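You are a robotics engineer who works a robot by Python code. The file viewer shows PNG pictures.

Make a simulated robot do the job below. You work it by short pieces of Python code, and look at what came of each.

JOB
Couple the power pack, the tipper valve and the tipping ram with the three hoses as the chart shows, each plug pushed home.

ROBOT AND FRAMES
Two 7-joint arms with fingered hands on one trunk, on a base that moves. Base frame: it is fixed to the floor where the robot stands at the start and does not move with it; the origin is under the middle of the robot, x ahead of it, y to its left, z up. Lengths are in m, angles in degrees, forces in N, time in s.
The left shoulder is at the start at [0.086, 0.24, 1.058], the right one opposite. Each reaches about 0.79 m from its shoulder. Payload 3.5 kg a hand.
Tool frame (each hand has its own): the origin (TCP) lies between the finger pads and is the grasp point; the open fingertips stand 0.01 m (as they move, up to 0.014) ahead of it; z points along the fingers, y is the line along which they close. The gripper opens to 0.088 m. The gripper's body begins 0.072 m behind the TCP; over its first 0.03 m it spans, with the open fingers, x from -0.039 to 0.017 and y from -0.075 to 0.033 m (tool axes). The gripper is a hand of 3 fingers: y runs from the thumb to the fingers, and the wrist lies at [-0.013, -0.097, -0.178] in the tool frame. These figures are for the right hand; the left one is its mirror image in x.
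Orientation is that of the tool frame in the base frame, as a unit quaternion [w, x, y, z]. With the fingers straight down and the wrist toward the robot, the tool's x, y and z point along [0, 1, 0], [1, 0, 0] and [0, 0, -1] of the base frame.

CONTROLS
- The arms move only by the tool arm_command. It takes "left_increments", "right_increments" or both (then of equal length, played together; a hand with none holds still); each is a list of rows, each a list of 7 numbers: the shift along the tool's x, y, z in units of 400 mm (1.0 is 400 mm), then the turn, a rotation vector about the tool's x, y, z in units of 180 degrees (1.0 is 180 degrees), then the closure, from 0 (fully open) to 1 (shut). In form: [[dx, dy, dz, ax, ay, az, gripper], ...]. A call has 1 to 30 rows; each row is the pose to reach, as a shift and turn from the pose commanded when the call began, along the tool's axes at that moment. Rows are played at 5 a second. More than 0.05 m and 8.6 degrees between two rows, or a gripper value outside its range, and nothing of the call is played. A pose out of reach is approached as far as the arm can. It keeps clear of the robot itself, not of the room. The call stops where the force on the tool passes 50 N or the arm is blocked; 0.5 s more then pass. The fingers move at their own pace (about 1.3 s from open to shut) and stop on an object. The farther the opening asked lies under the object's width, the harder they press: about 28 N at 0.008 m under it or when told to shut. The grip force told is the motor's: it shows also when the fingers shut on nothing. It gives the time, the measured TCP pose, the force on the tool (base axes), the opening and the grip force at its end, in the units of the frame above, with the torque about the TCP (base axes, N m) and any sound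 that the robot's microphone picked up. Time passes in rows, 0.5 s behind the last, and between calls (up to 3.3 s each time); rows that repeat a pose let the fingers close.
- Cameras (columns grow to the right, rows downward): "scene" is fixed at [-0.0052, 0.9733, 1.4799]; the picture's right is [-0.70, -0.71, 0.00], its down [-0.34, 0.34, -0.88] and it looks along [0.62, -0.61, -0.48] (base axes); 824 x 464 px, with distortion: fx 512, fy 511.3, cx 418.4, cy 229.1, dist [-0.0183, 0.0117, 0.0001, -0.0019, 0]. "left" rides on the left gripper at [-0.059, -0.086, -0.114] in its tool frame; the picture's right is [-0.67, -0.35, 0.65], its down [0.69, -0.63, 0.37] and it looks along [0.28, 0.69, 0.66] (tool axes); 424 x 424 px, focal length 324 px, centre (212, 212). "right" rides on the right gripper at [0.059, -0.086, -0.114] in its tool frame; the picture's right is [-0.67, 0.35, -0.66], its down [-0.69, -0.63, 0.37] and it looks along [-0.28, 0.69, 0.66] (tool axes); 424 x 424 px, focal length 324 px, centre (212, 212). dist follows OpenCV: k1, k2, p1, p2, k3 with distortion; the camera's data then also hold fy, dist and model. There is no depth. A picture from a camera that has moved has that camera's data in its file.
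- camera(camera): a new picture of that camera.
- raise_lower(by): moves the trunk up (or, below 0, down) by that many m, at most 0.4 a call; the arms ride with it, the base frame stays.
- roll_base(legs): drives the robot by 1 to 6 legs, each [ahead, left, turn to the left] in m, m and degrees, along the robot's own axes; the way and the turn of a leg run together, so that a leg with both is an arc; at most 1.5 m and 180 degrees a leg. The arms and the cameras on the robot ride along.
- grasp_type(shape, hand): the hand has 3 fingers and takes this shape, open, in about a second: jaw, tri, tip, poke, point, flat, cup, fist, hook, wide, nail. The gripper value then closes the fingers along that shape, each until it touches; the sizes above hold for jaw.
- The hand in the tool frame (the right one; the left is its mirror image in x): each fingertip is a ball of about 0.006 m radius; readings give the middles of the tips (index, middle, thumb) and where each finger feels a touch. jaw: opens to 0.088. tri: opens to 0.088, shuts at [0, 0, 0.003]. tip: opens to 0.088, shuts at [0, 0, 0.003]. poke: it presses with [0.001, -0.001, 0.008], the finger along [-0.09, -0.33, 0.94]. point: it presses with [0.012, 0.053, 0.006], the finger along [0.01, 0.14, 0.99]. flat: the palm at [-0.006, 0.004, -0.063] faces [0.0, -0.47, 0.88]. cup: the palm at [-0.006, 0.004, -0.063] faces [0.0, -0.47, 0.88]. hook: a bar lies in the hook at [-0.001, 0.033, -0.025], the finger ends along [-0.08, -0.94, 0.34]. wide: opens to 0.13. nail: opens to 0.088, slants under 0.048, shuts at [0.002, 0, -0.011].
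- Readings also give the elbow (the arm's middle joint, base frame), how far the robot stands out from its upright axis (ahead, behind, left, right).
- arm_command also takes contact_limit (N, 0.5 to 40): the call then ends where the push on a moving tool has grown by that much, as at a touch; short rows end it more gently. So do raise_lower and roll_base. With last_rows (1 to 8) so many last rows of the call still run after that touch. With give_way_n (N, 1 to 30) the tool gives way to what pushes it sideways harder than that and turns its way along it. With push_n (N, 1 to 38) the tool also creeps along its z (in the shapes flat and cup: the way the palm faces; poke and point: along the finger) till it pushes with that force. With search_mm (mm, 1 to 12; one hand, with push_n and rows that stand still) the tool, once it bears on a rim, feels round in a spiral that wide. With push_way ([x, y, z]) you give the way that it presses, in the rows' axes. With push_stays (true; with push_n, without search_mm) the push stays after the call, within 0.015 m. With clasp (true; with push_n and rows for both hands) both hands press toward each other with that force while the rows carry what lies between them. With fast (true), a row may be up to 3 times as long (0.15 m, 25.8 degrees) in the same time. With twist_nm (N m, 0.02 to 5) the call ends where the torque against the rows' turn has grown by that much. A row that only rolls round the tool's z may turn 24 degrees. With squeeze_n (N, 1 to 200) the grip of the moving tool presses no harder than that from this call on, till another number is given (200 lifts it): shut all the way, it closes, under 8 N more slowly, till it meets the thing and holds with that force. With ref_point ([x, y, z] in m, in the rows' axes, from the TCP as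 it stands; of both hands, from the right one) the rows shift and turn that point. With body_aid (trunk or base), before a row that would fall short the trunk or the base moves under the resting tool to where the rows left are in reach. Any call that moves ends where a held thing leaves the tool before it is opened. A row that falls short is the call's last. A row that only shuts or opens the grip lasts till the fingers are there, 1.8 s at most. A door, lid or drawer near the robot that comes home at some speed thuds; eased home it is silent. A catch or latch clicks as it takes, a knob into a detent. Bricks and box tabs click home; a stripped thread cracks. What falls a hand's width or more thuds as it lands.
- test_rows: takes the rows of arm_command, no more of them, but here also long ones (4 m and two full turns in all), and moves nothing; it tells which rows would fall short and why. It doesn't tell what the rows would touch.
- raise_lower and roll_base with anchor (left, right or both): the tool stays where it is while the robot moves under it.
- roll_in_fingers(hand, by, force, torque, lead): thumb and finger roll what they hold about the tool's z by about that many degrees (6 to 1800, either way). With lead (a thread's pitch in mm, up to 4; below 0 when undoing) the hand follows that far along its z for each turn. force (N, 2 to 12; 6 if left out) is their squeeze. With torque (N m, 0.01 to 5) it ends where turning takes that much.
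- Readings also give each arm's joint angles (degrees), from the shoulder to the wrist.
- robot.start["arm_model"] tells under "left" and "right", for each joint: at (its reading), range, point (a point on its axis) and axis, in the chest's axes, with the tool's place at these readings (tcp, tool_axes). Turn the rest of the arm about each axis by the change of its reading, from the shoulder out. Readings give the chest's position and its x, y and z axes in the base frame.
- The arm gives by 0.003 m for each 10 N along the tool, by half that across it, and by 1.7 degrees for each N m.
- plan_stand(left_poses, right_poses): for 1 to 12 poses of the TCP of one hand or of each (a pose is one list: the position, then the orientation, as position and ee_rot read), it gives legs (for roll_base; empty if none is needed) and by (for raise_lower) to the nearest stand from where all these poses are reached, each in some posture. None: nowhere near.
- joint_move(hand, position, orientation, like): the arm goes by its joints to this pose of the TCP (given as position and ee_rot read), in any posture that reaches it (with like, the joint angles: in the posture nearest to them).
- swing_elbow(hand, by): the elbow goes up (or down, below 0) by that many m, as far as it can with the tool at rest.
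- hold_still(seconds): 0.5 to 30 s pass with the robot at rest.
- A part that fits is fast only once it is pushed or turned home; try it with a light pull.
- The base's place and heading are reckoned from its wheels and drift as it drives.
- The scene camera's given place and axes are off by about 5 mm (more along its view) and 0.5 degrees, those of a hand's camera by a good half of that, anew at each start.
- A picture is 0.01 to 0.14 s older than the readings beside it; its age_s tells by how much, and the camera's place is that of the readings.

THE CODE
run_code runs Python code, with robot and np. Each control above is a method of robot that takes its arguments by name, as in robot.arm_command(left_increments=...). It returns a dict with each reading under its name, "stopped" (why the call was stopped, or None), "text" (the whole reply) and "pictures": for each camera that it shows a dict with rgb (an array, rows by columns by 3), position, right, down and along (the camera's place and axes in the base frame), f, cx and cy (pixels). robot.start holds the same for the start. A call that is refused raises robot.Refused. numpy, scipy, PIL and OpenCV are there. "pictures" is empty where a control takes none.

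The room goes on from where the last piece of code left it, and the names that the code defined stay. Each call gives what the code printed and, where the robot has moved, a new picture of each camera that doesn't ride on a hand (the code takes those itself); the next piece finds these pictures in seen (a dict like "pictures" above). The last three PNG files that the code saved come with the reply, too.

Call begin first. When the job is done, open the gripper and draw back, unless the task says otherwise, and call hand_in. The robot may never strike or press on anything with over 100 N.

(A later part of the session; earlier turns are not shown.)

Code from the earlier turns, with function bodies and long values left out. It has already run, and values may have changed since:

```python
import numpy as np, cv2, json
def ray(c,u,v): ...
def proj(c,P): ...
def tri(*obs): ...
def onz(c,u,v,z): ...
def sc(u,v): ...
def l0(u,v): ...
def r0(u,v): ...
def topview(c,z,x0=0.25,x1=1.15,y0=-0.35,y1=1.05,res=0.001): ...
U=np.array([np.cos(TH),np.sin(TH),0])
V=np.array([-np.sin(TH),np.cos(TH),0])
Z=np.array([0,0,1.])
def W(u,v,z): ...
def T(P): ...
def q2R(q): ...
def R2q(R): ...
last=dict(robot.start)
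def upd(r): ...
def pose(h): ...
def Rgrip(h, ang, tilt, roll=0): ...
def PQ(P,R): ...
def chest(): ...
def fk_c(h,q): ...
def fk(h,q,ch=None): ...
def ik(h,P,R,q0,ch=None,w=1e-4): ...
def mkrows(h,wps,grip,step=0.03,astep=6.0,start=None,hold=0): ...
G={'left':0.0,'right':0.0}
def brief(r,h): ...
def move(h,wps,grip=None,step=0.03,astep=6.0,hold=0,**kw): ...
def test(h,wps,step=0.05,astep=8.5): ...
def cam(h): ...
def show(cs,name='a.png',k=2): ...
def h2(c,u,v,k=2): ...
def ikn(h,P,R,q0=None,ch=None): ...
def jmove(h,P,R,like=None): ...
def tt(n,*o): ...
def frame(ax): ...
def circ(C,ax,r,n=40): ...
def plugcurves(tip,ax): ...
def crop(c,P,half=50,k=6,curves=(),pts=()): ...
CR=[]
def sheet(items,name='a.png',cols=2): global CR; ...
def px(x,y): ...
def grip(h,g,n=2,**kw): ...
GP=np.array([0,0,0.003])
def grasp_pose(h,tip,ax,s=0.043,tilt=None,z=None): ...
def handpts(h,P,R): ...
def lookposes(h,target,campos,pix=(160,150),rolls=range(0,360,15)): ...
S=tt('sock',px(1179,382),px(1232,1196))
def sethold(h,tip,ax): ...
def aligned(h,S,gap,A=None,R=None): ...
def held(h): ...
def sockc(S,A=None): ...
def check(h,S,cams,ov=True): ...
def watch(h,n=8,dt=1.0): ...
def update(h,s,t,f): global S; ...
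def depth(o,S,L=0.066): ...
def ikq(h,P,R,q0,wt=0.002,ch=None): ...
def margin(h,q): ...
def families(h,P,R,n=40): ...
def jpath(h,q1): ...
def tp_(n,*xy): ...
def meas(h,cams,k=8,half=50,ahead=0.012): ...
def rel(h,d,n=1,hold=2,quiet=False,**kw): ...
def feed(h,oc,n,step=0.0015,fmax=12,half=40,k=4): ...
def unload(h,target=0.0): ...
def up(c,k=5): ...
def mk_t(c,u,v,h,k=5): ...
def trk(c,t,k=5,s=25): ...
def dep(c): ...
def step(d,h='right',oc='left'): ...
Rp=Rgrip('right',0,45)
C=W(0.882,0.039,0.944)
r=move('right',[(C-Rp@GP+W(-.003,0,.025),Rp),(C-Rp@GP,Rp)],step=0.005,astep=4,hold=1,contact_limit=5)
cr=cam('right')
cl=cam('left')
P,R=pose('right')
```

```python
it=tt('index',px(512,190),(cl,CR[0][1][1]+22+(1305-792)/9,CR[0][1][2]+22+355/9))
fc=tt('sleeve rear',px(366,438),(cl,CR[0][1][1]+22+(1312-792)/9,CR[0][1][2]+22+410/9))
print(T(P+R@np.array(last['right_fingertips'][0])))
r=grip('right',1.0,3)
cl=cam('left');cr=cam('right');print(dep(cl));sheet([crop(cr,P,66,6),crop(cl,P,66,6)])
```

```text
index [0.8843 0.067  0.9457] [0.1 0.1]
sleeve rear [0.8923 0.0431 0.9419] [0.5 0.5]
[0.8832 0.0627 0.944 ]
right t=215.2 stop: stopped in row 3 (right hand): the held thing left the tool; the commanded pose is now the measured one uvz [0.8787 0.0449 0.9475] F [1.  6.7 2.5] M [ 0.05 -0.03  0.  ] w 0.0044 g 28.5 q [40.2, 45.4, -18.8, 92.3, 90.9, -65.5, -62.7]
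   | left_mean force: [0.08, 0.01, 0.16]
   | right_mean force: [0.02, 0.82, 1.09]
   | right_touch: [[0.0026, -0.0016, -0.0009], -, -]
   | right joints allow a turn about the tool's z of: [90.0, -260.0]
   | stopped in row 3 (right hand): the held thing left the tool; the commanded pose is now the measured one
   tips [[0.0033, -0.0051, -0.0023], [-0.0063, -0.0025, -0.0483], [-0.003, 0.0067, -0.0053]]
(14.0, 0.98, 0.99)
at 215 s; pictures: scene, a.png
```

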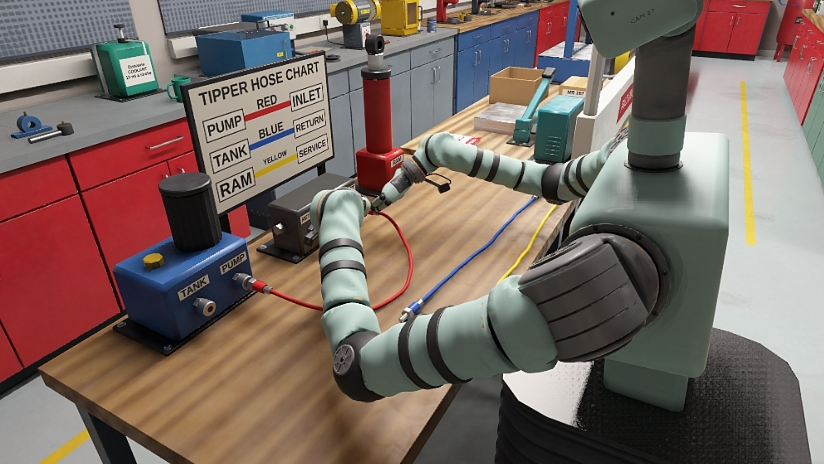

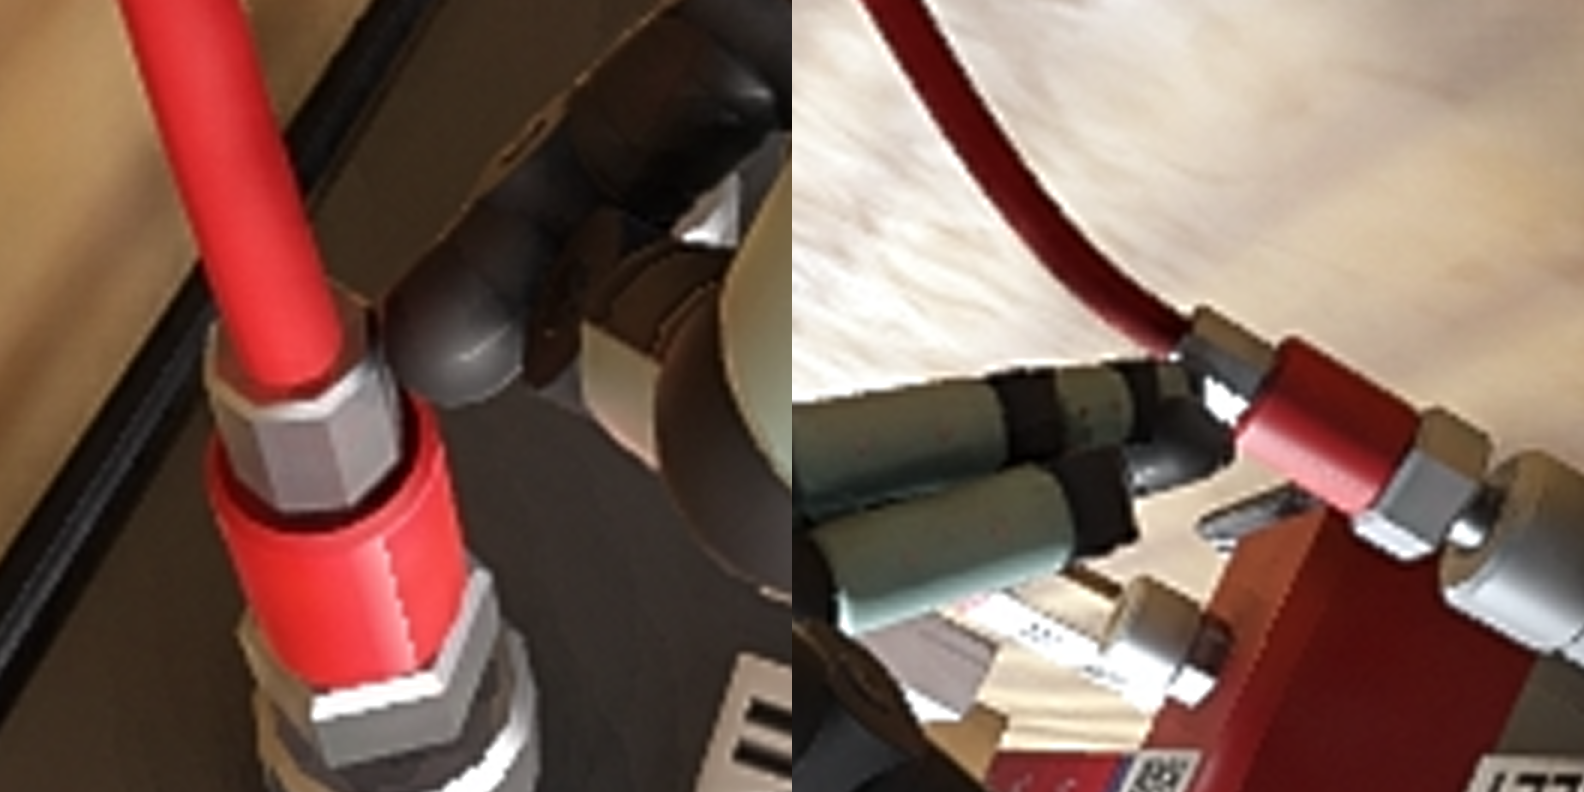

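```python
r=rel('right',Z*.012-U*.002,3)
r=grip('right',0.6,1)
cl=cam('left');cr=cam('right');print(dep(cl));sheet([crop(cr,P,66,6),crop(cl,P,66,6)])
```

```text
right t=216.7 stop: None uvz [0.8776 0.0417 0.9597] F [-0.4  0.2 -0.4] M [-0.    0.03 -0.02] w 0.0 g 27.8 q [40.8, 46.5, -18.7, 93.3, 91.6, -66.5, -61.1]
   | left_mean force: [0.16, -0.11, 0.05]
   | right_mean force: [-0.11, -0.08, -0.11]
   | right joints allow a turn about the tool's z of: [90.0, -260.0]
right t=217.9 stop: None uvz [0.8776 0.0416 0.9597] F [ 0.2 -0.1  0.1] M [-0.02 -0.01 -0.05] w 0.0342 g 0.0 q [40.8, 46.5, -18.7, 93.3, 91.6, -66.5, -61.1]
   | left_mean force: [0.07, -0.09, 0.01]
   | right_mean force: [0.16, 0.01, -0.11]
   | right joints allow a turn about the tool's z of: [90.0, -260.0]
   tips [[0.0006, 0.0245, 0.0042], [-0.0079, -0.0031, -0.0402], [-0.0002, -0.0242, 0.0022]]
(14.0, 0.98, 1.0)
at 218 s; pictures: scene, a.png
```

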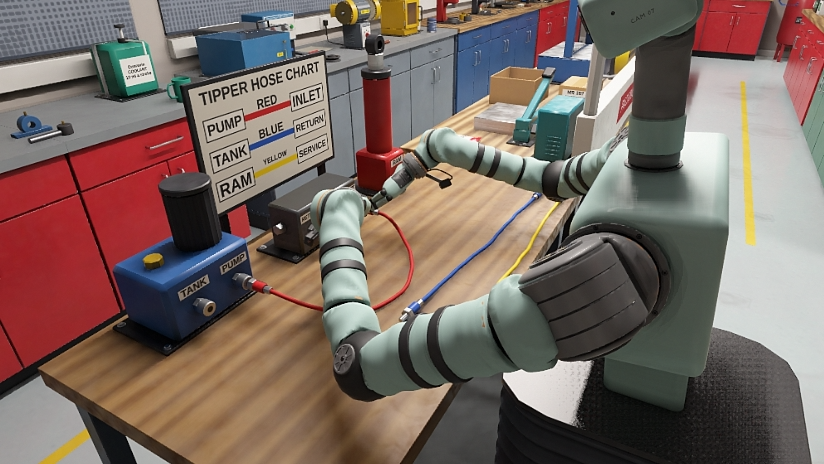

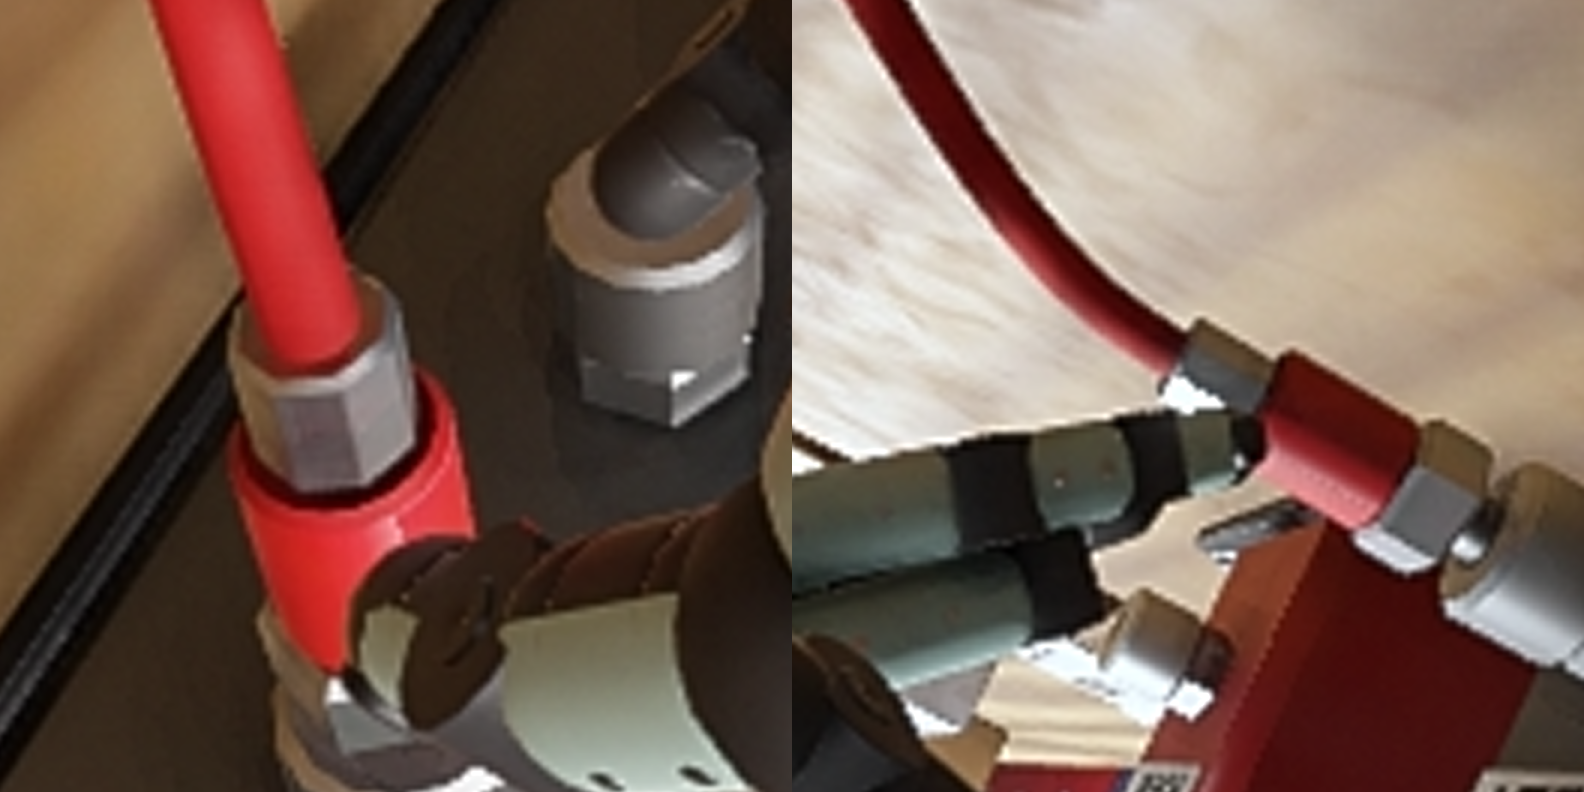

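```python
C=W(0.881,0.039,0.940)
r=move('right',(C-Rp@GP,Rp),step=0.004,hold=1,contact_limit=5)
r=grip('right',1.0,3,squeeze_n=12)
fr=[]
if not r['stopped']:
  for i in range(16):
    F=step(.0015);print('     ',last['right_fingertips'][0],last['right_fingertips'][2],last['stopped'])
    if F[0]<-33 or abs(F[1])>6 or abs(F[2])>6 or last['stopped']:break
sheet([crop(c,S-U*.025,45,4) for c in fr],cols=4)
```

```text
right t=219.3 stop: None uvz [0.8782 0.0383 0.9413] F [0.3 0.2 0.3] M [ 0.   -0.02 -0.01] w 0.0341 g 0.0 q [38.9, 45.5, -18.3, 92.1, 91.2, -64.5, -64.6]
   | right joints allow a turn about the tool's z of: [90.0, -260.0]
right t=221.6 stop: None uvz [0.878  0.039  0.9426] F [ 2.6 -0.1  3.1] M [-0.01 -0.01  0.04] w 0.0085 g 12.0 q [39.0, 45.5, -18.3, 92.2, 91.0, -64.4, -64.5]
   | left_mean force: [0.05, 0.01, 0.0]
   | right_mean force: [0.45, 0.34, 0.92]
   | right_touch: [[0.004, 0.0049, 0.0038], -, [0.0008, -0.0081, 0.0026]]
   | right joints allow a turn about the tool's z of: [90.0, -260.0]
   tips [[0.0023, 0.0075, 0.0028], [-0.007, -0.0025, -0.0457], [-0.0004, -0.0124, 0.0017]]
(14.2, 0.99, 0.99) [ 0.1 -0.3  3. ] [ 0.    0.   -0.03] [0.0023, -0.006, 0.0014]
      [0.0023, 0.0075, 0.0028] [0.0014, -0.0118, 0.002] None
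(14.2, 0.98, 0.99) [-3.4 -0.6  2.9] [ 0.03 -0.01  0.01] [0.0027, -0.006, 0.0025]
      [0.0027, 0.0071, 0.002] [0.0025, -0.0116, 0.0017] None
(14.5, 0.99, 1.0) [-5.8 -1.   3.4] [-0.02  0.08 -0.05] [0.0027, -0.006, 0.0025]
      [0.0027, 0.0071, 0.002] [0.0025, -0.0116, 0.0017] None
(14.4, 0.98, 1.0) [-7.3 -1.3  3.8] [-0.04 -0.01  0.  ] [0.0023, -0.006, 0.003]
      [0.0023, 0.0069, 0.003] [0.003, -0.0118, 0.0016] None
(14.6, 0.98, 0.99) [-8.7 -0.7  4.4] [0.   0.05 0.01] [0.0023, -0.006, 0.0034]
      [0.0023, 0.0069, 0.003] [0.0034, -0.0116, 0.0018] None
(14.4, 0.98, 0.99) [-11.7  -1.    4.2] [-0.03  0.06 -0.03] [0.0023, -0.006, 0.0034]
      [0.0023, 0.0069, 0.003] [0.0034, -0.0116, 0.0018] None
(14.6, 0.98, 0.99) [-16.2  -0.4   3. ] [-0.05  0.07  0.01] [0.0023, -0.006, 0.0034]
      [0.0023, 0.0069, 0.003] [0.0034, -0.0116, 0.0018] None
(14.8, 0.98, 0.99) [-20.   0.   2.] [0.   0.08 0.02] [0.0023, -0.006, 0.0034]
      [0.0023, 0.0069, 0.003] [0.0034, -0.0116, 0.0018] None
(15.0, 0.98, 0.99) [-23.1   0.6   3.3] [-0.03  0.11  0.06] [0.0023, -0.006, 0.0034]
      [0.0023, 0.0069, 0.003] [0.0034, -0.0111, 0.0022] None
(15.2, 0.98, 0.99) [-24.7   0.4   3.4] [-0.05  0.15  0.  ] [0.0023, -0.006, 0.0034]
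      [0.0023, 0.0069, 0.003] [0.0034, -0.0111, 0.0022] None
(15.9, 0.98, 1.0) [-26.9   0.4   4.4] [-0.01  0.14  0.03] [0.0023, -0.006, 0.0034]
      [0.0023, 0.0069, 0.003] [0.0034, -0.0111, 0.0022] None
(16.2, 0.98, 1.0) [-29.3   0.3   3.6] [-0.05  0.12  0.02] [0.0023, -0.006, 0.0034]
      [0.0023, 0.0069, 0.003] [0.0034, -0.0111, 0.0022] None
(16.6, 0.98, 0.99) [-30.9   0.2   4. ] [-0.01  0.12  0.01] [0.0023, -0.006, 0.0046]
      [0.0023, 0.0069, 0.003] [0.0046, -0.0107, 0.0025] None
(16.8, 0.97, 1.0) [-33.8   0.6   3.1] [-0.06  0.19  0.03] [0.0023, -0.006, 0.0046]
      [0.0023, 0.0069, 0.003] [0.0046, -0.0107, 0.0025] None
at 234 s; pictures: scene, a.png
```

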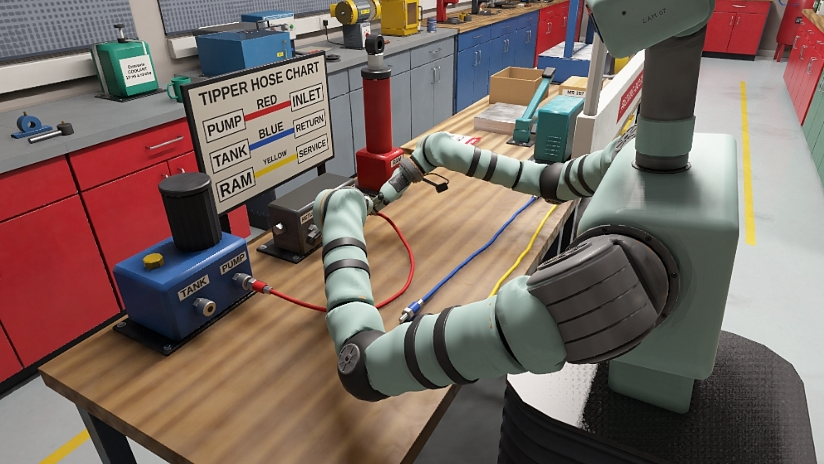

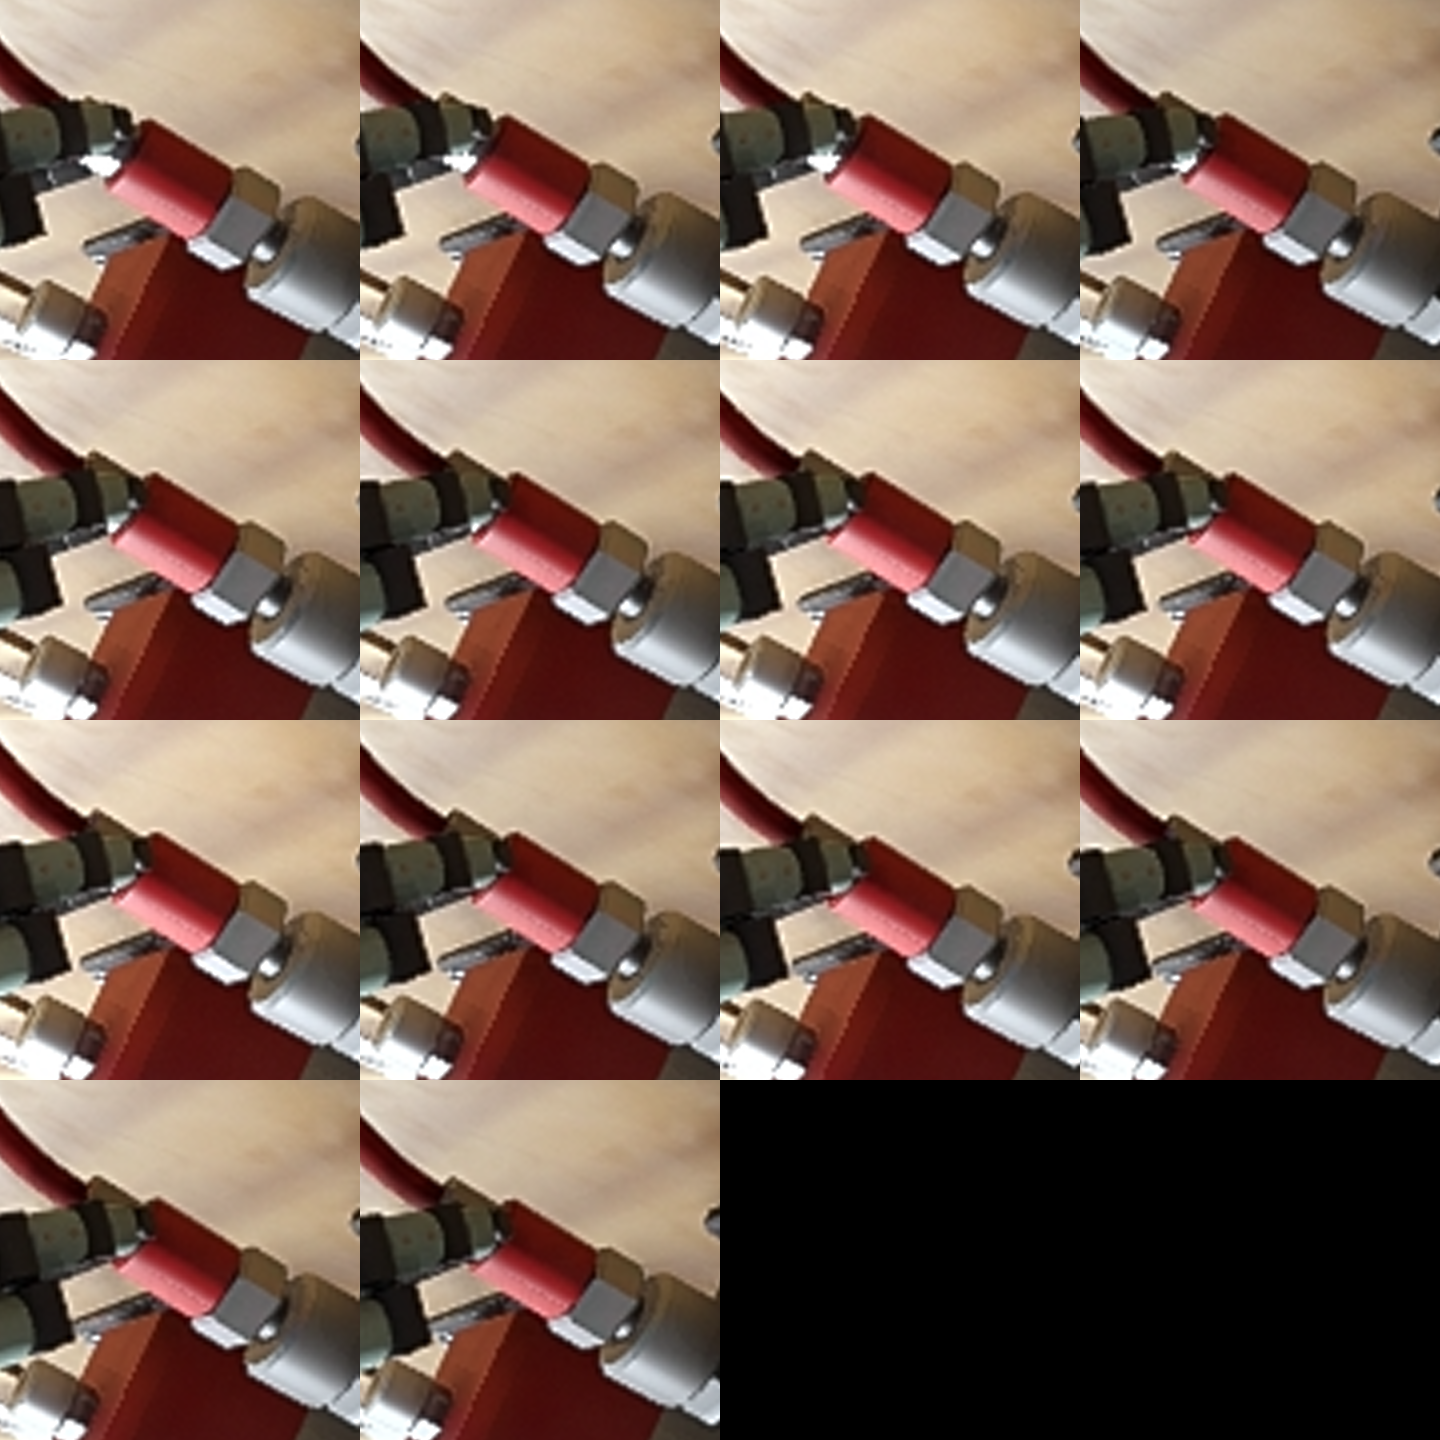

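```python
def stepv(d,h='right',oc='left'):
    r=rel(h,d,quiet=True,hold=3);F=T(r[h+'_mean force']);c=cam(oc);fr.append(c)
    print(dep(c),np.round(F,1),np.round(T(r[h+'_ft_torque']),2),r[h+'_fingertips'][0],r[h+'_fingertips'][2],r['stopped']);return F
fr=[]
F=stepv(Z*.001);F=stepv(Z*.0007)
for i in range(5):
    F=stepv(U*.0015+Z*np.clip(F[2]*.0002,-.0007,.0007))
    if F[0]<-39 or last['stopped']:break
print('unload')
for i in range(9):
    F=stepv(-U*.003)
    if F[0]>-2.5:break
sheet([crop(c,S-U*.008,24,7) for c in fr],cols=5)
```

```text
(16.8, 0.97, 0.99) [-33.9  -0.6   2.6] [-0.07  0.2   0.02] [0.0023, 0.0069, 0.003] [0.0046, -0.0107, 0.0025] None
(17.1, 0.97, 0.99) [-33.8  -0.8   2.8] [-0.07  0.2   0.03] [0.0023, 0.0069, 0.003] [0.0046, -0.0107, 0.0025] None
(20.1, 0.97, 0.99) [-28.3   0.    3.2] [-0.02  0.14  0.04] [0.0023, 0.0069, 0.003] [0.0046, -0.0107, 0.0025] None
(20.3, 0.97, 0.99) [-31.2   0.5   2.4] [-0.01  0.2   0.07] [0.0023, 0.0069, 0.003] [0.0046, -0.0107, 0.0025] None
(20.0, 0.95, 0.99) [-34.8   0.    1. ] [0.02 0.25 0.06] [0.0039, 0.0075, 0.0026] [0.0046, -0.0107, 0.0025] None
(18.9, 0.92, 0.99) [-40.2   0.8   0.4] [-0.03  0.23  0.07] [0.0043, 0.0058, 0.0038] [0.0053, -0.0119, 0.002] None
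unload
(20.3, 0.97, 0.99) [-33.6   0.2   0.8] [-0.01  0.19  0.08] [0.0043, 0.0058, 0.0038] [0.0053, -0.0119, 0.002] None
(20.5, 0.97, 0.99) [-27.7   0.1   2.1] [-0.03  0.14  0.08] [0.0043, 0.0058, 0.0038] [0.0053, -0.0119, 0.002] None
(20.4, 0.97, 0.99) [-21.3  -0.7   2.8] [0.01 0.1  0.08] [0.0027, 0.0055, 0.0034] [0.0053, -0.0119, 0.002] None
(20.2, 0.97, 0.99) [-14.8   0.1   2.7] [0.   0.08 0.  ] [0.0034, 0.0064, 0.0029] [0.004, -0.0121, 0.0022] None
(20.2, 0.97, 0.99) [-8.3  0.8  2.1] [0.03 0.03 0.03] [0.0034, 0.0064, 0.0029] [0.0043, -0.011, 0.0019] None
(20.0, 0.97, 0.99) [-2.   0.3  2.5] [-0.02  0.04  0.06] [0.0013, 0.0066, 0.0039] [0.002, -0.0112, 0.002] None
at 245 s; pictures: scene, a.png
```

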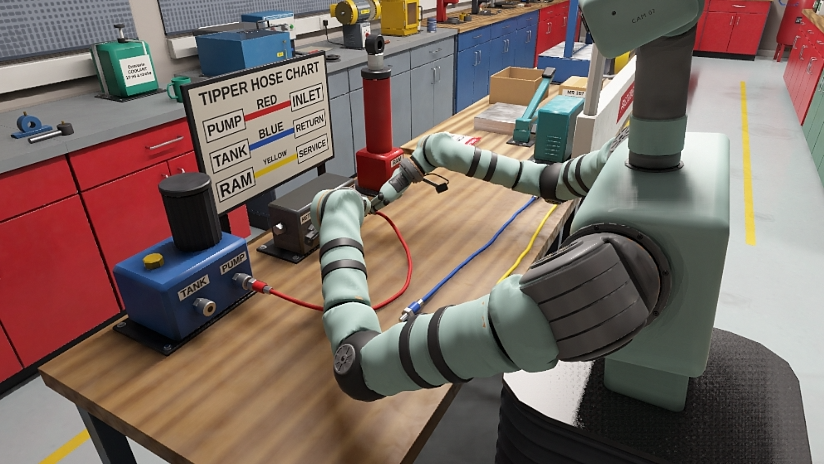

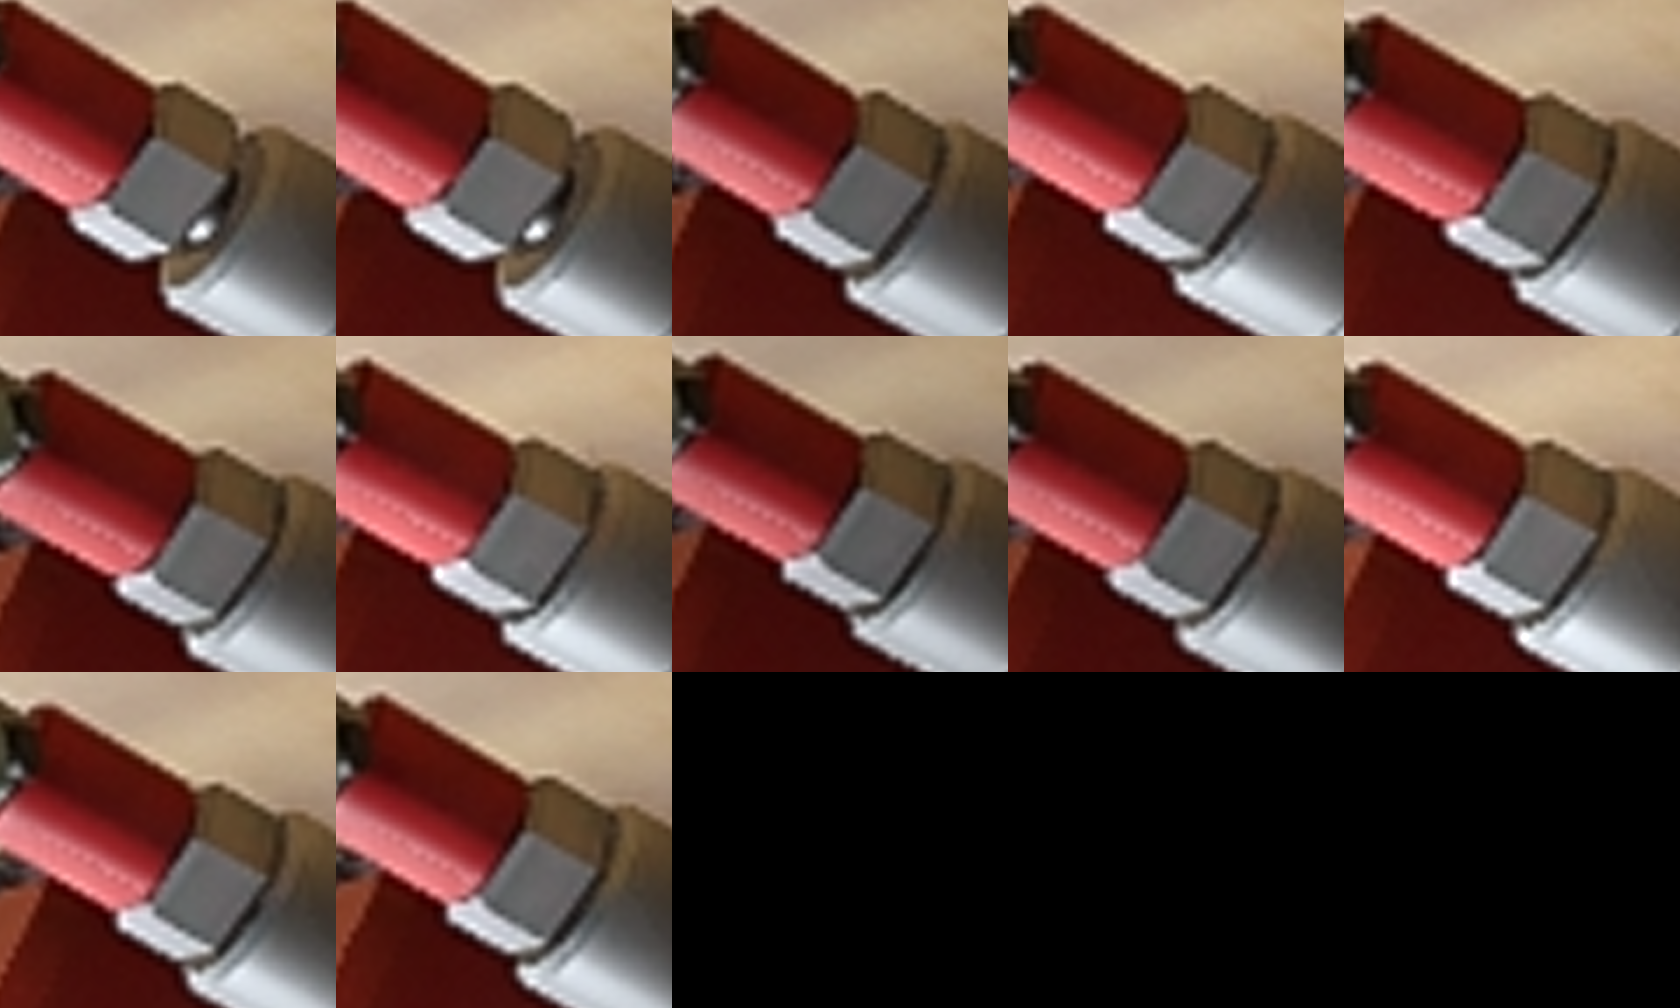

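```python
r=grip('right',0.6,1)
r=rel('right',Z*.05-U*.015,5,contact_limit=5)
cl=cam('left');cr=cam('right');print(dep(cl));sheet([crop(cr,S-U*.02,44,9),crop(cl,S-U*.02,44,9)])
```

```text
right t=246.8 stop: None uvz [0.89   0.0406 0.9447] F [-0.6  0.4 -1.4] M [ 0.01 -0.03 -0.02] w 0.0368 g 0.1 q [41.1, 44.8, -19.0, 89.3, 91.7, -64.7, -65.5]
   | left_mean force: [0.05, -0.16, -0.19]
   | right_mean force: [-1.75, -0.31, 0.57]
   | right joints allow a turn about the tool's z of: [90.0, -260.0]
   tips [[0.0005, 0.024, 0.0032], [-0.0076, -0.0037, -0.0414], [-0.0004, -0.0248, 0.0022]]
right t=249.4 stop: None uvz [0.8761 0.04   0.9944] F [ 0.  -1.3  0.3] M [-0.02  0.02  0.03] w 0.0374 g 0.0 q [43.3, 49.8, -18.5, 95.7, 94.4, -68.3, -57.2]
   | left_mean force: [-0.29, -0.08, -0.05]
   | right_mean force: [-0.11, -0.39, -0.11]
   | right joints allow a turn about the tool's z of: [100.0, -260.0]
(20.0, 0.97, 1.0)
at 249 s; pictures: scene, a.png
```

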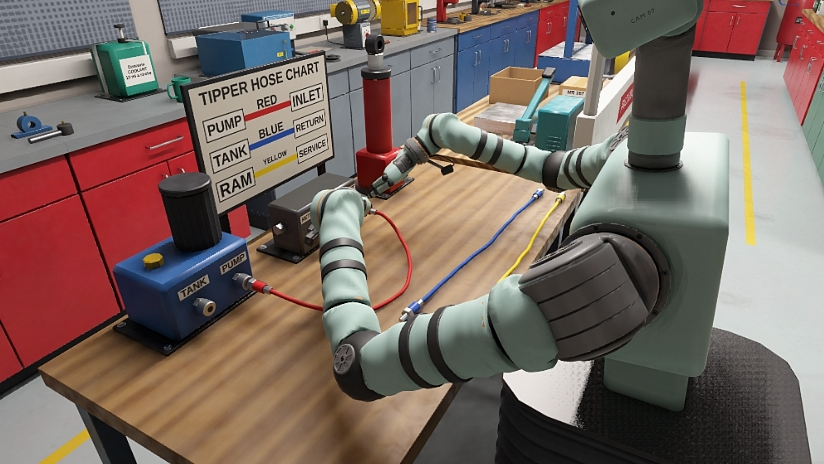

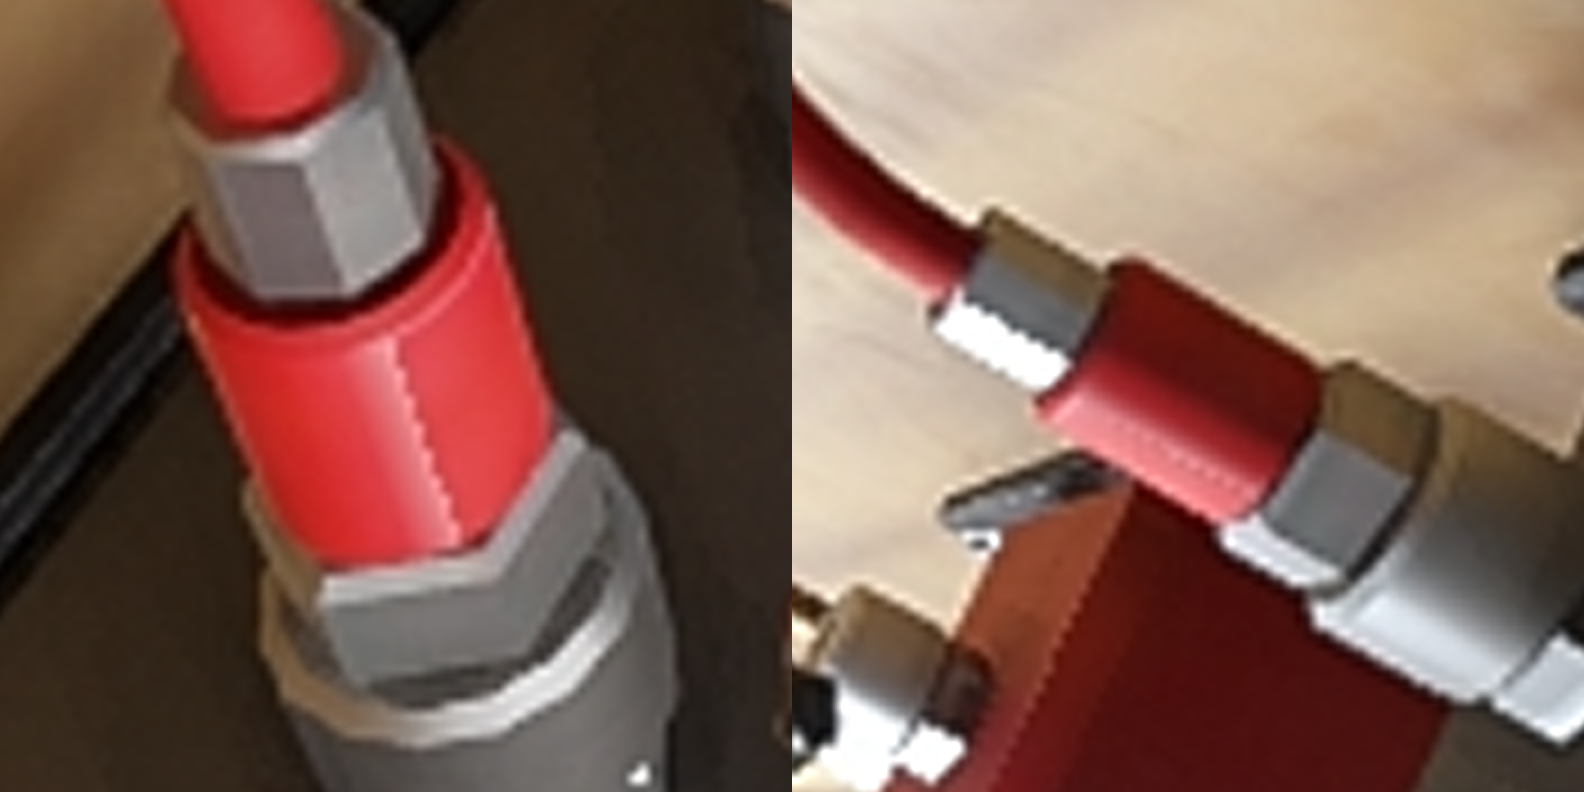

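```python
S_IN=S.copy();S_PU=W(0.9308,0.3985,0.9398)
P,R=pose('left')
wp=[(P+W(-.03,.05,.03),R),(W(.85,.397,1.02),Rgrip('left',0,45))]
test('left',wp)
r=move('left',wp,step=0.02,astep=5,hold=1);print(T(r['left_elbow']))
r=upd(robot.grasp_type(shape='tip',hand='left'));G['left']=0
r=grip('left',0.6,1)
o=lookposes('right',W(.90,.403,.94),W(.84,.125,1.03))
```

```text
every row is in reach
left fingertips at the last pose, as now bent (base frame): [[0.7, 0.617, 1.015], [0.709, 0.62, 1.025], [0.696, 0.638, 1.019]]
left t=253.6 stop: None uvz [0.85   0.3996 1.0205] F [-0.1 -0.3 -0.3] M [-0.    0.02  0.01] w 0.0093 g 0.1 q [47.5, 40.9, -20.2, 104.8, 83.5, -77.4, -38.7]
   | left joints allow a turn about the tool's z of: [260.0, -90.0]
[0.5334 0.6562 1.0235]
left t=255.9 stop: None uvz [0.85   0.3996 1.0204] F [0.6 1.  0.5] M [-0.    0.02 -0.01] w 0.0346 g 0.1 q [47.5, 40.9, -20.2, 104.8, 83.4, -77.4, -38.7]
   | left_mean force: [0.0, 0.18, 0.01]
   | right_mean force: [0.09, -0.13, -0.2]
   | left joints allow a turn about the tool's z of: [260.0, -90.0]
   tips [[-0.001, 0.0233, 0.0024], [0.0073, -0.0031, -0.0394], [-0.0003, -0.025, 0.0029]]
0 q [  84.   50.  -90.   94.   51.   14. -113.] tcp [0.8514 0.2788 1.0389] zmin 0.967 umax 0.875 v 0.083..0.322 elb [ 0.6  -0.12  1.17]
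1 q [  58.   40.  -47.   92.  101.  -31. -148.] tcp [0.8662 0.2768 1.0424] zmin 0.982 umax 0.897 v 0.086..0.323 elb [ 0.57 -0.11  1.05]
2 q [  62.   39.  -47.   89.  101.  -34. -130.] tcp [0.8811 0.2734 1.0421] zmin 0.997 umax 0.916 v 0.090..0.323 elb [ 0.58 -0.1   1.06]
3 q [  64.   38.  -46.   85.  104.  -40. -115.] tcp [0.8952 0.2691 1.038 ] zmin 1.010 umax 0.932 v 0.092..0.322 elb [ 0.59 -0.09  1.07]
4 q [  66.   36.  -45.   78.  108.  -46. -103.] tcp [0.9075 0.264  1.0305] zmin 1.011 umax 0.943 v 0.094..0.319 elb [ 0.6  -0.08  1.08]
5 q [ 68.  33. -43.  71. 113. -52. -92.] tcp [0.9171 0.2585 1.0199] zmin 1.012 umax 0.949 v 0.094..0.316 elb [ 0.61 -0.06  1.08]
6 q [ 70.  30. -41.  63. 117. -59. -82.] tcp [0.9235 0.253  1.0072] zmin 0.990 umax 0.948 v 0.094..0.312 elb [ 0.61 -0.05  1.08]
7 q [ 71.  27. -39.  54. 121. -66. -72.] tcp [0.9261 0.2478 0.993 ] zmin 0.968 umax 0.942 v 0.092..0.307 elb [ 0.62 -0.03  1.09]
8 q [ 73.  23. -35.  44. 125. -72. -63.] tcp [0.9248 0.2434 0.9784] zmin 0.949 umax 0.943 v 0.082..0.302 elb [ 0.62 -0.01  1.09]
9 q [ 75.  20. -31.  32. 127. -79. -54.] tcp [0.9197 0.24   0.9644] zmin 0.932 umax 0.955 v 0.071..0.298 elb [0.62 0.01 1.1 ]
10 q [ 79.  15. -25.  18. 128. -86. -47.] tcp [0.9111 0.2378 0.9519] zmin 0.920 umax 0.966 v 0.059..0.293 elb [0.63 0.04 1.11]
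11 q [ 67.  16. -24.  26. 137. -90.   8.] tcp [0.8564 0.243  0.9316] zmin 0.927 umax 0.939 v 0.036..0.287 elb [0.61 0.01 1.05]
12 q [ 61.  19. -28.  38. 140. -85.  24.] tcp [0.8423 0.2474 0.9357] zmin 0.909 umax 0.922 v 0.038..0.288 elb [ 0.59 -0.01  1.03]
13 q [ 55.  22. -31.  49. 142. -78.  38.] tcp [0.83   0.2525 0.9433] zmin 0.898 umax 0.912 v 0.042..0.291 elb [ 0.58 -0.03  1.01]
14 q [ 51.  25. -33.  58. 142. -71.  53.] tcp [0.8204 0.258  0.9538] zmin 0.892 umax 0.899 v 0.049..0.294 elb [ 0.56 -0.05  0.99]
15 q [ 48.  27. -35.  67. 141. -63.  67.] tcp [0.814  0.2635 0.9666] zmin 0.894 umax 0.884 v 0.059..0.298 elb [ 0.55 -0.07  0.99]
at 256 s; pictures: scene
```

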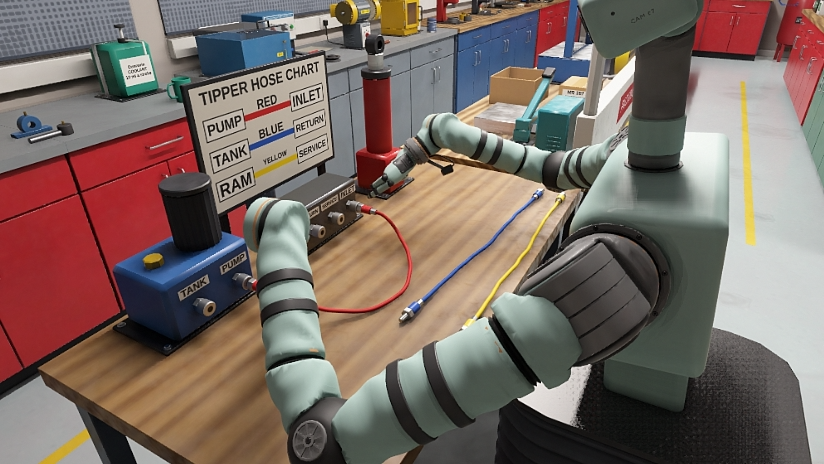

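```python
kR_pump=o[2];k=kR_pump
P,R=pose('right')
wp=[(P+W(-.02,.03,.07),R),(k['P'],k['R'])]
test('right',wp)
r=move('right',wp,grip=0.85,step=0.02,astep=5,hold=1);print(T(r['right_elbow']))
S=S_PU
Rp=Rgrip('left',0,45);C=S+U*(0.0125-0.060)-V*.0005
r=move('left',[(C-Rp@GP+W(-.003,0,.03),Rp)],step=0.01,astep=4,hold=1)
r=move('left',[(C-Rp@GP,Rp)],step=0.005,astep=4,hold=1,contact_limit=5)
cr=cam('right');cl=cam('left');P,R=pose('left')
sheet([crop(cl,P,66,6),crop(cr,P+U*.015,66,6)]);print(T(P+R@np.array(last['left_fingertips'][0])))
```

```text
every row is in reach
right fingertips at the last pose, as now bent (base frame): [[0.75, 0.532, 1.033], [0.738, 0.486, 1.052], [0.782, 0.503, 1.055]]
right t=260.7 stop: None uvz [0.881  0.2728 1.0465] F [ 0.5  1.  -0.7] M [ 0.   -0.02  0.  ] w 0.0139 g 0.1 q [51.8, 26.2, -26.8, 89.8, 91.9, -54.8, -125.7]
   | right joints allow a turn about the tool's z of: [110.0, -270.0]
[ 0.5653 -0.0585  1.0003]
left t=262.9 stop: None uvz [0.8775 0.397  0.9714] F [-0.2 -0.2 -0.9] M [-0.    0.05 -0.01] w 0.0349 g 0.0 q [46.0, 36.3, -21.8, 95.5, 79.8, -70.7, -49.2]
   | left joints allow a turn about the tool's z of: [270.0, -80.0]
left t=264.4 stop: None uvz [0.882  0.3975 0.9433] F [-0.  -0.1 -0.1] M [-0.01  0.01  0.03] w 0.0349 g 0.0 q [44.1, 34.6, -22.5, 92.5, 78.3, -67.1, -54.4]
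   | left joints allow a turn about the tool's z of: [270.0, -70.0]
[0.8829 0.3742 0.9409]
at 264 s; pictures: scene, a.png
```

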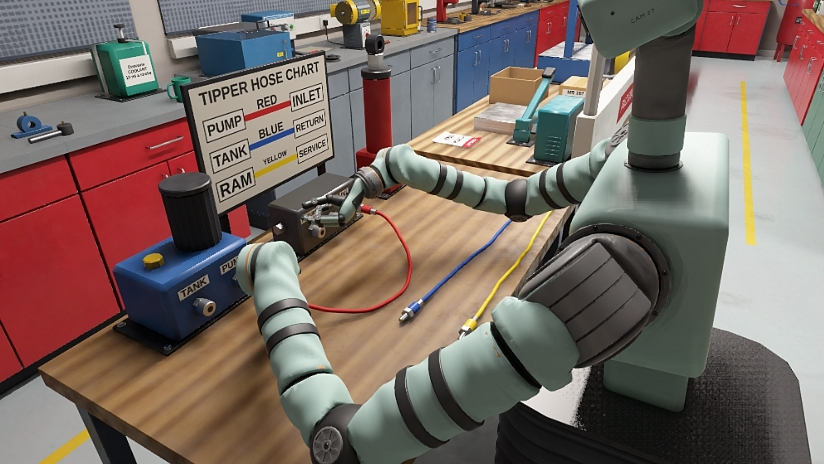

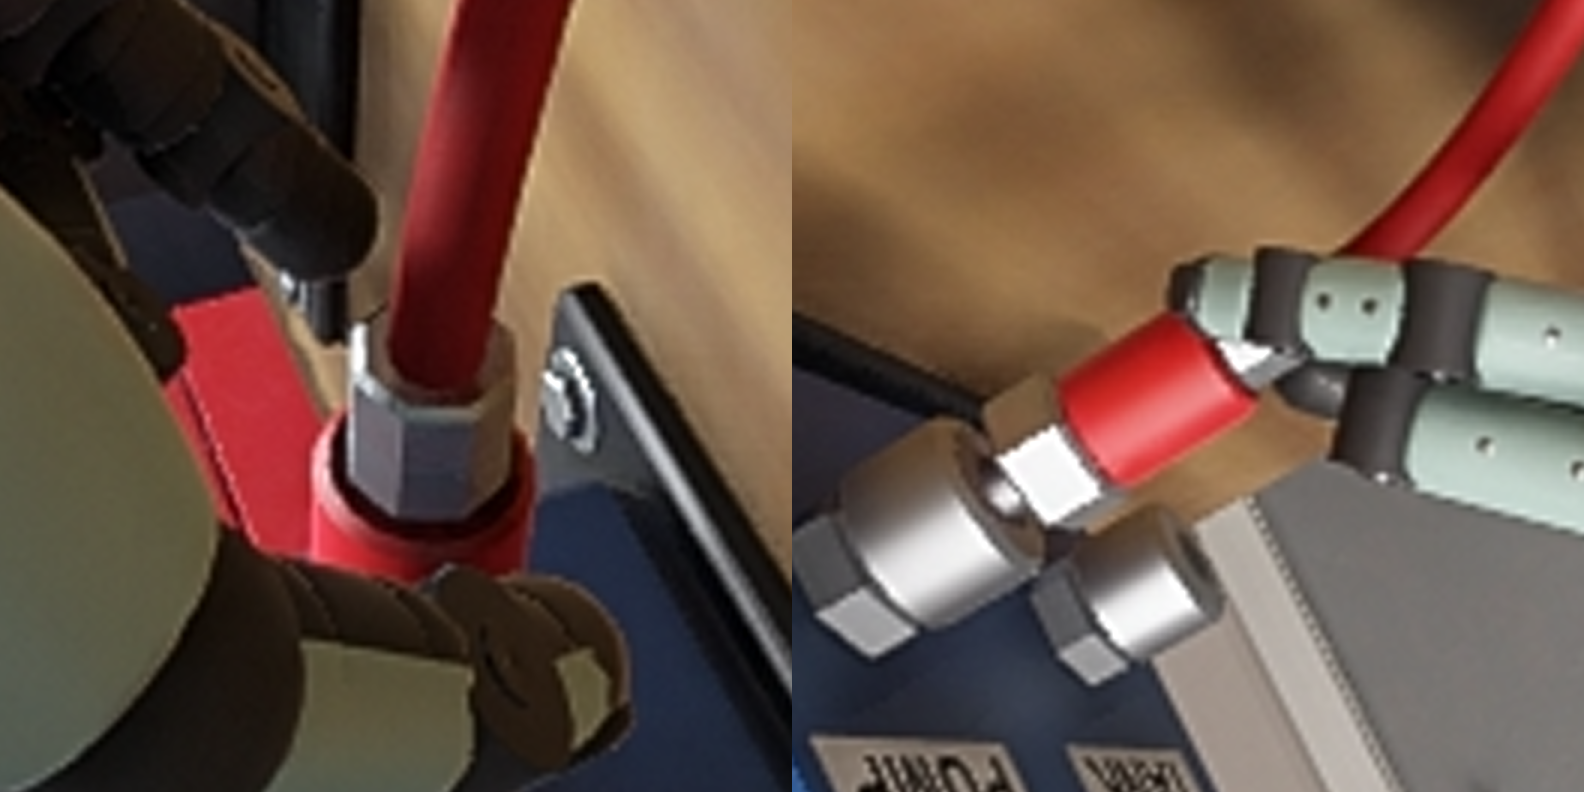

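```python
it=tp_('index',(320,222),(1215,295));fc=tp_('sleeve rear',(423,475),(1218,358))
want=fc+W(-.008,last['left_fingertips'][0][1]*-1,0.0);print(T(want-it))
_,u1,v1=px(1040,440);_,u2,v2=px(900,560)
th=mk_t(cr,u1,v1,7);ts=mk_t(cr,u2,v2,9);dax=(proj(cr,S)-proj(cr,S-U*.02))/20
```

```text
index [0.8837 0.3757 0.9408] [1.1 1.1]
sleeve rear [0.8913 0.3984 0.9404] [0.9 0.9]
[-0.0004 -0.0005 -0.0004]
at 264 s; pictures: none, as the robot has not moved
```

```python
r=rel('left',W(0,-.0005,-.001),quiet=True)
r=grip('left',1.0,3,squeeze_n=12)
fr=[]
def pushhome(h,oc,fmax=38,n=24):
    F=stepv(U*.002,h,oc)
    for i in range(n):
        corr=V*np.clip(F[1]*.00015,-.0005,.0005)+Z*np.clip(F[2]*.00015,-.0005,.0005)
        F=stepv(U*.0018+corr,h,oc)
        if F[0]<-fmax or abs(F[1])>7 or abs(F[2])>7 or last['stopped']:break
if not r['stopped']: pushhome('left','right')
sheet([crop(c,S-U*.02,40,4) for c in fr],cols=5)
```

```text
left t=267.4 stop: None uvz [0.8824 0.3981 0.9418] F [ 0.1 -0.1  0.9] M [0.01 0.01 0.  ] w 0.0113 g 5.0 q [43.9, 34.6, -22.4, 92.4, 78.3, -66.9, -54.6]
   | left_mean force: [0.16, -0.03, -0.11]
   | left_touch: [[-0.0009, 0.0083, 0.0024], -, [-0.0014, -0.0057, 0.0041]]
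   | right_mean force: [-0.03, -0.06, 0.06]
   | left joints allow a turn about the tool's z of: [270.0, -70.0]
   tips [[-0.0012, 0.0119, 0.0026], [0.0076, -0.0037, -0.0462], [0.0003, -0.0101, 0.0019]]
(0.1, 0.99, 1.0) [-1.5  1.3  0.7] [ 0.01 -0.03  0.01] [-0.0012, 0.0114, 0.003] [-0.0001, -0.0108, 0.0025] None
(-0.0, 0.99, 1.0) [-2.   0.5  1. ] [ 0.02  0.02 -0.01] [-0.0012, 0.0114, 0.003] [-0.0008, -0.0104, 0.0013] None
(0.1, 0.99, 1.0) [-6.1  0.4  1.1] [-0.01  0.04 -0.01] [-0.0003, 0.0092, 0.0029] [-0.0008, -0.0104, 0.0013] None
(-0.0, 0.99, 1.0) [-11.2  -0.6   0.8] [-0.02  0.08 -0.05] [-0.001, 0.0104, 0.003] [-0.0025, -0.0104, 0.002] None
(0.1, 0.99, 1.0) [-15.7  -0.4   1. ] [ 0.01  0.05 -0.05] [-0.0011, 0.0102, 0.0018] [-0.001, -0.0096, 0.0014] None
(0.4, 0.99, 1.0) [-21.2  -0.6   0. ] [ 0.07  0.04 -0.14] [-0.0011, 0.0102, 0.0018] [-0.0027, -0.0107, 0.0017] None
(0.3, 0.96, 1.0) [-23.3  -0.7  -0.9] [ 0.07  0.06 -0.12] [-0.0003, 0.0089, 0.0021] [-0.0027, -0.0107, 0.0017] None
(0.9, 0.99, 1.0) [-26.   -0.9  -0.8] [ 0.05  0.08 -0.17] [-0.0003, 0.0089, 0.0021] [-0.003, -0.0099, 0.0027] None
(1.3, 0.99, 1.0) [-30.1  -1.   -0.5] [ 0.05  0.1  -0.19] [-0.0003, 0.0089, 0.0021] [-0.003, -0.0099, 0.0027] None
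(1.6, 0.99, 1.0) [-32.7  -0.    0.2] [ 0.05  0.13 -0.15] [-0.0003, 0.0089, 0.0021] [-0.0029, -0.0116, 0.0032] None
(5.1, 0.99, 1.0) [-28.1   0.8   1.2] [ 0.05  0.06 -0.15] [-0.0017, 0.0075, 0.002] [-0.0029, -0.0116, 0.0032] None
(5.2, 0.99, 1.0) [-30.5   0.2  -0.2] [ 0.02  0.11 -0.14] [-0.0017, 0.0075, 0.002] [-0.0029, -0.0116, 0.0032] None
(5.2, 0.99, 1.0) [-35.4  -0.1  -1.2] [ 0.06  0.16 -0.21] [-0.0017, 0.0075, 0.002] [-0.0041, -0.0116, 0.0027] None
(5.4, 0.98, 1.0) [-38.5   0.6   0.3] [ 0.06  0.15 -0.17] [-0.0008, 0.0082, 0.0003] [-0.0041, -0.0116, 0.0027] None
at 280 s; pictures: scene, a.png
```

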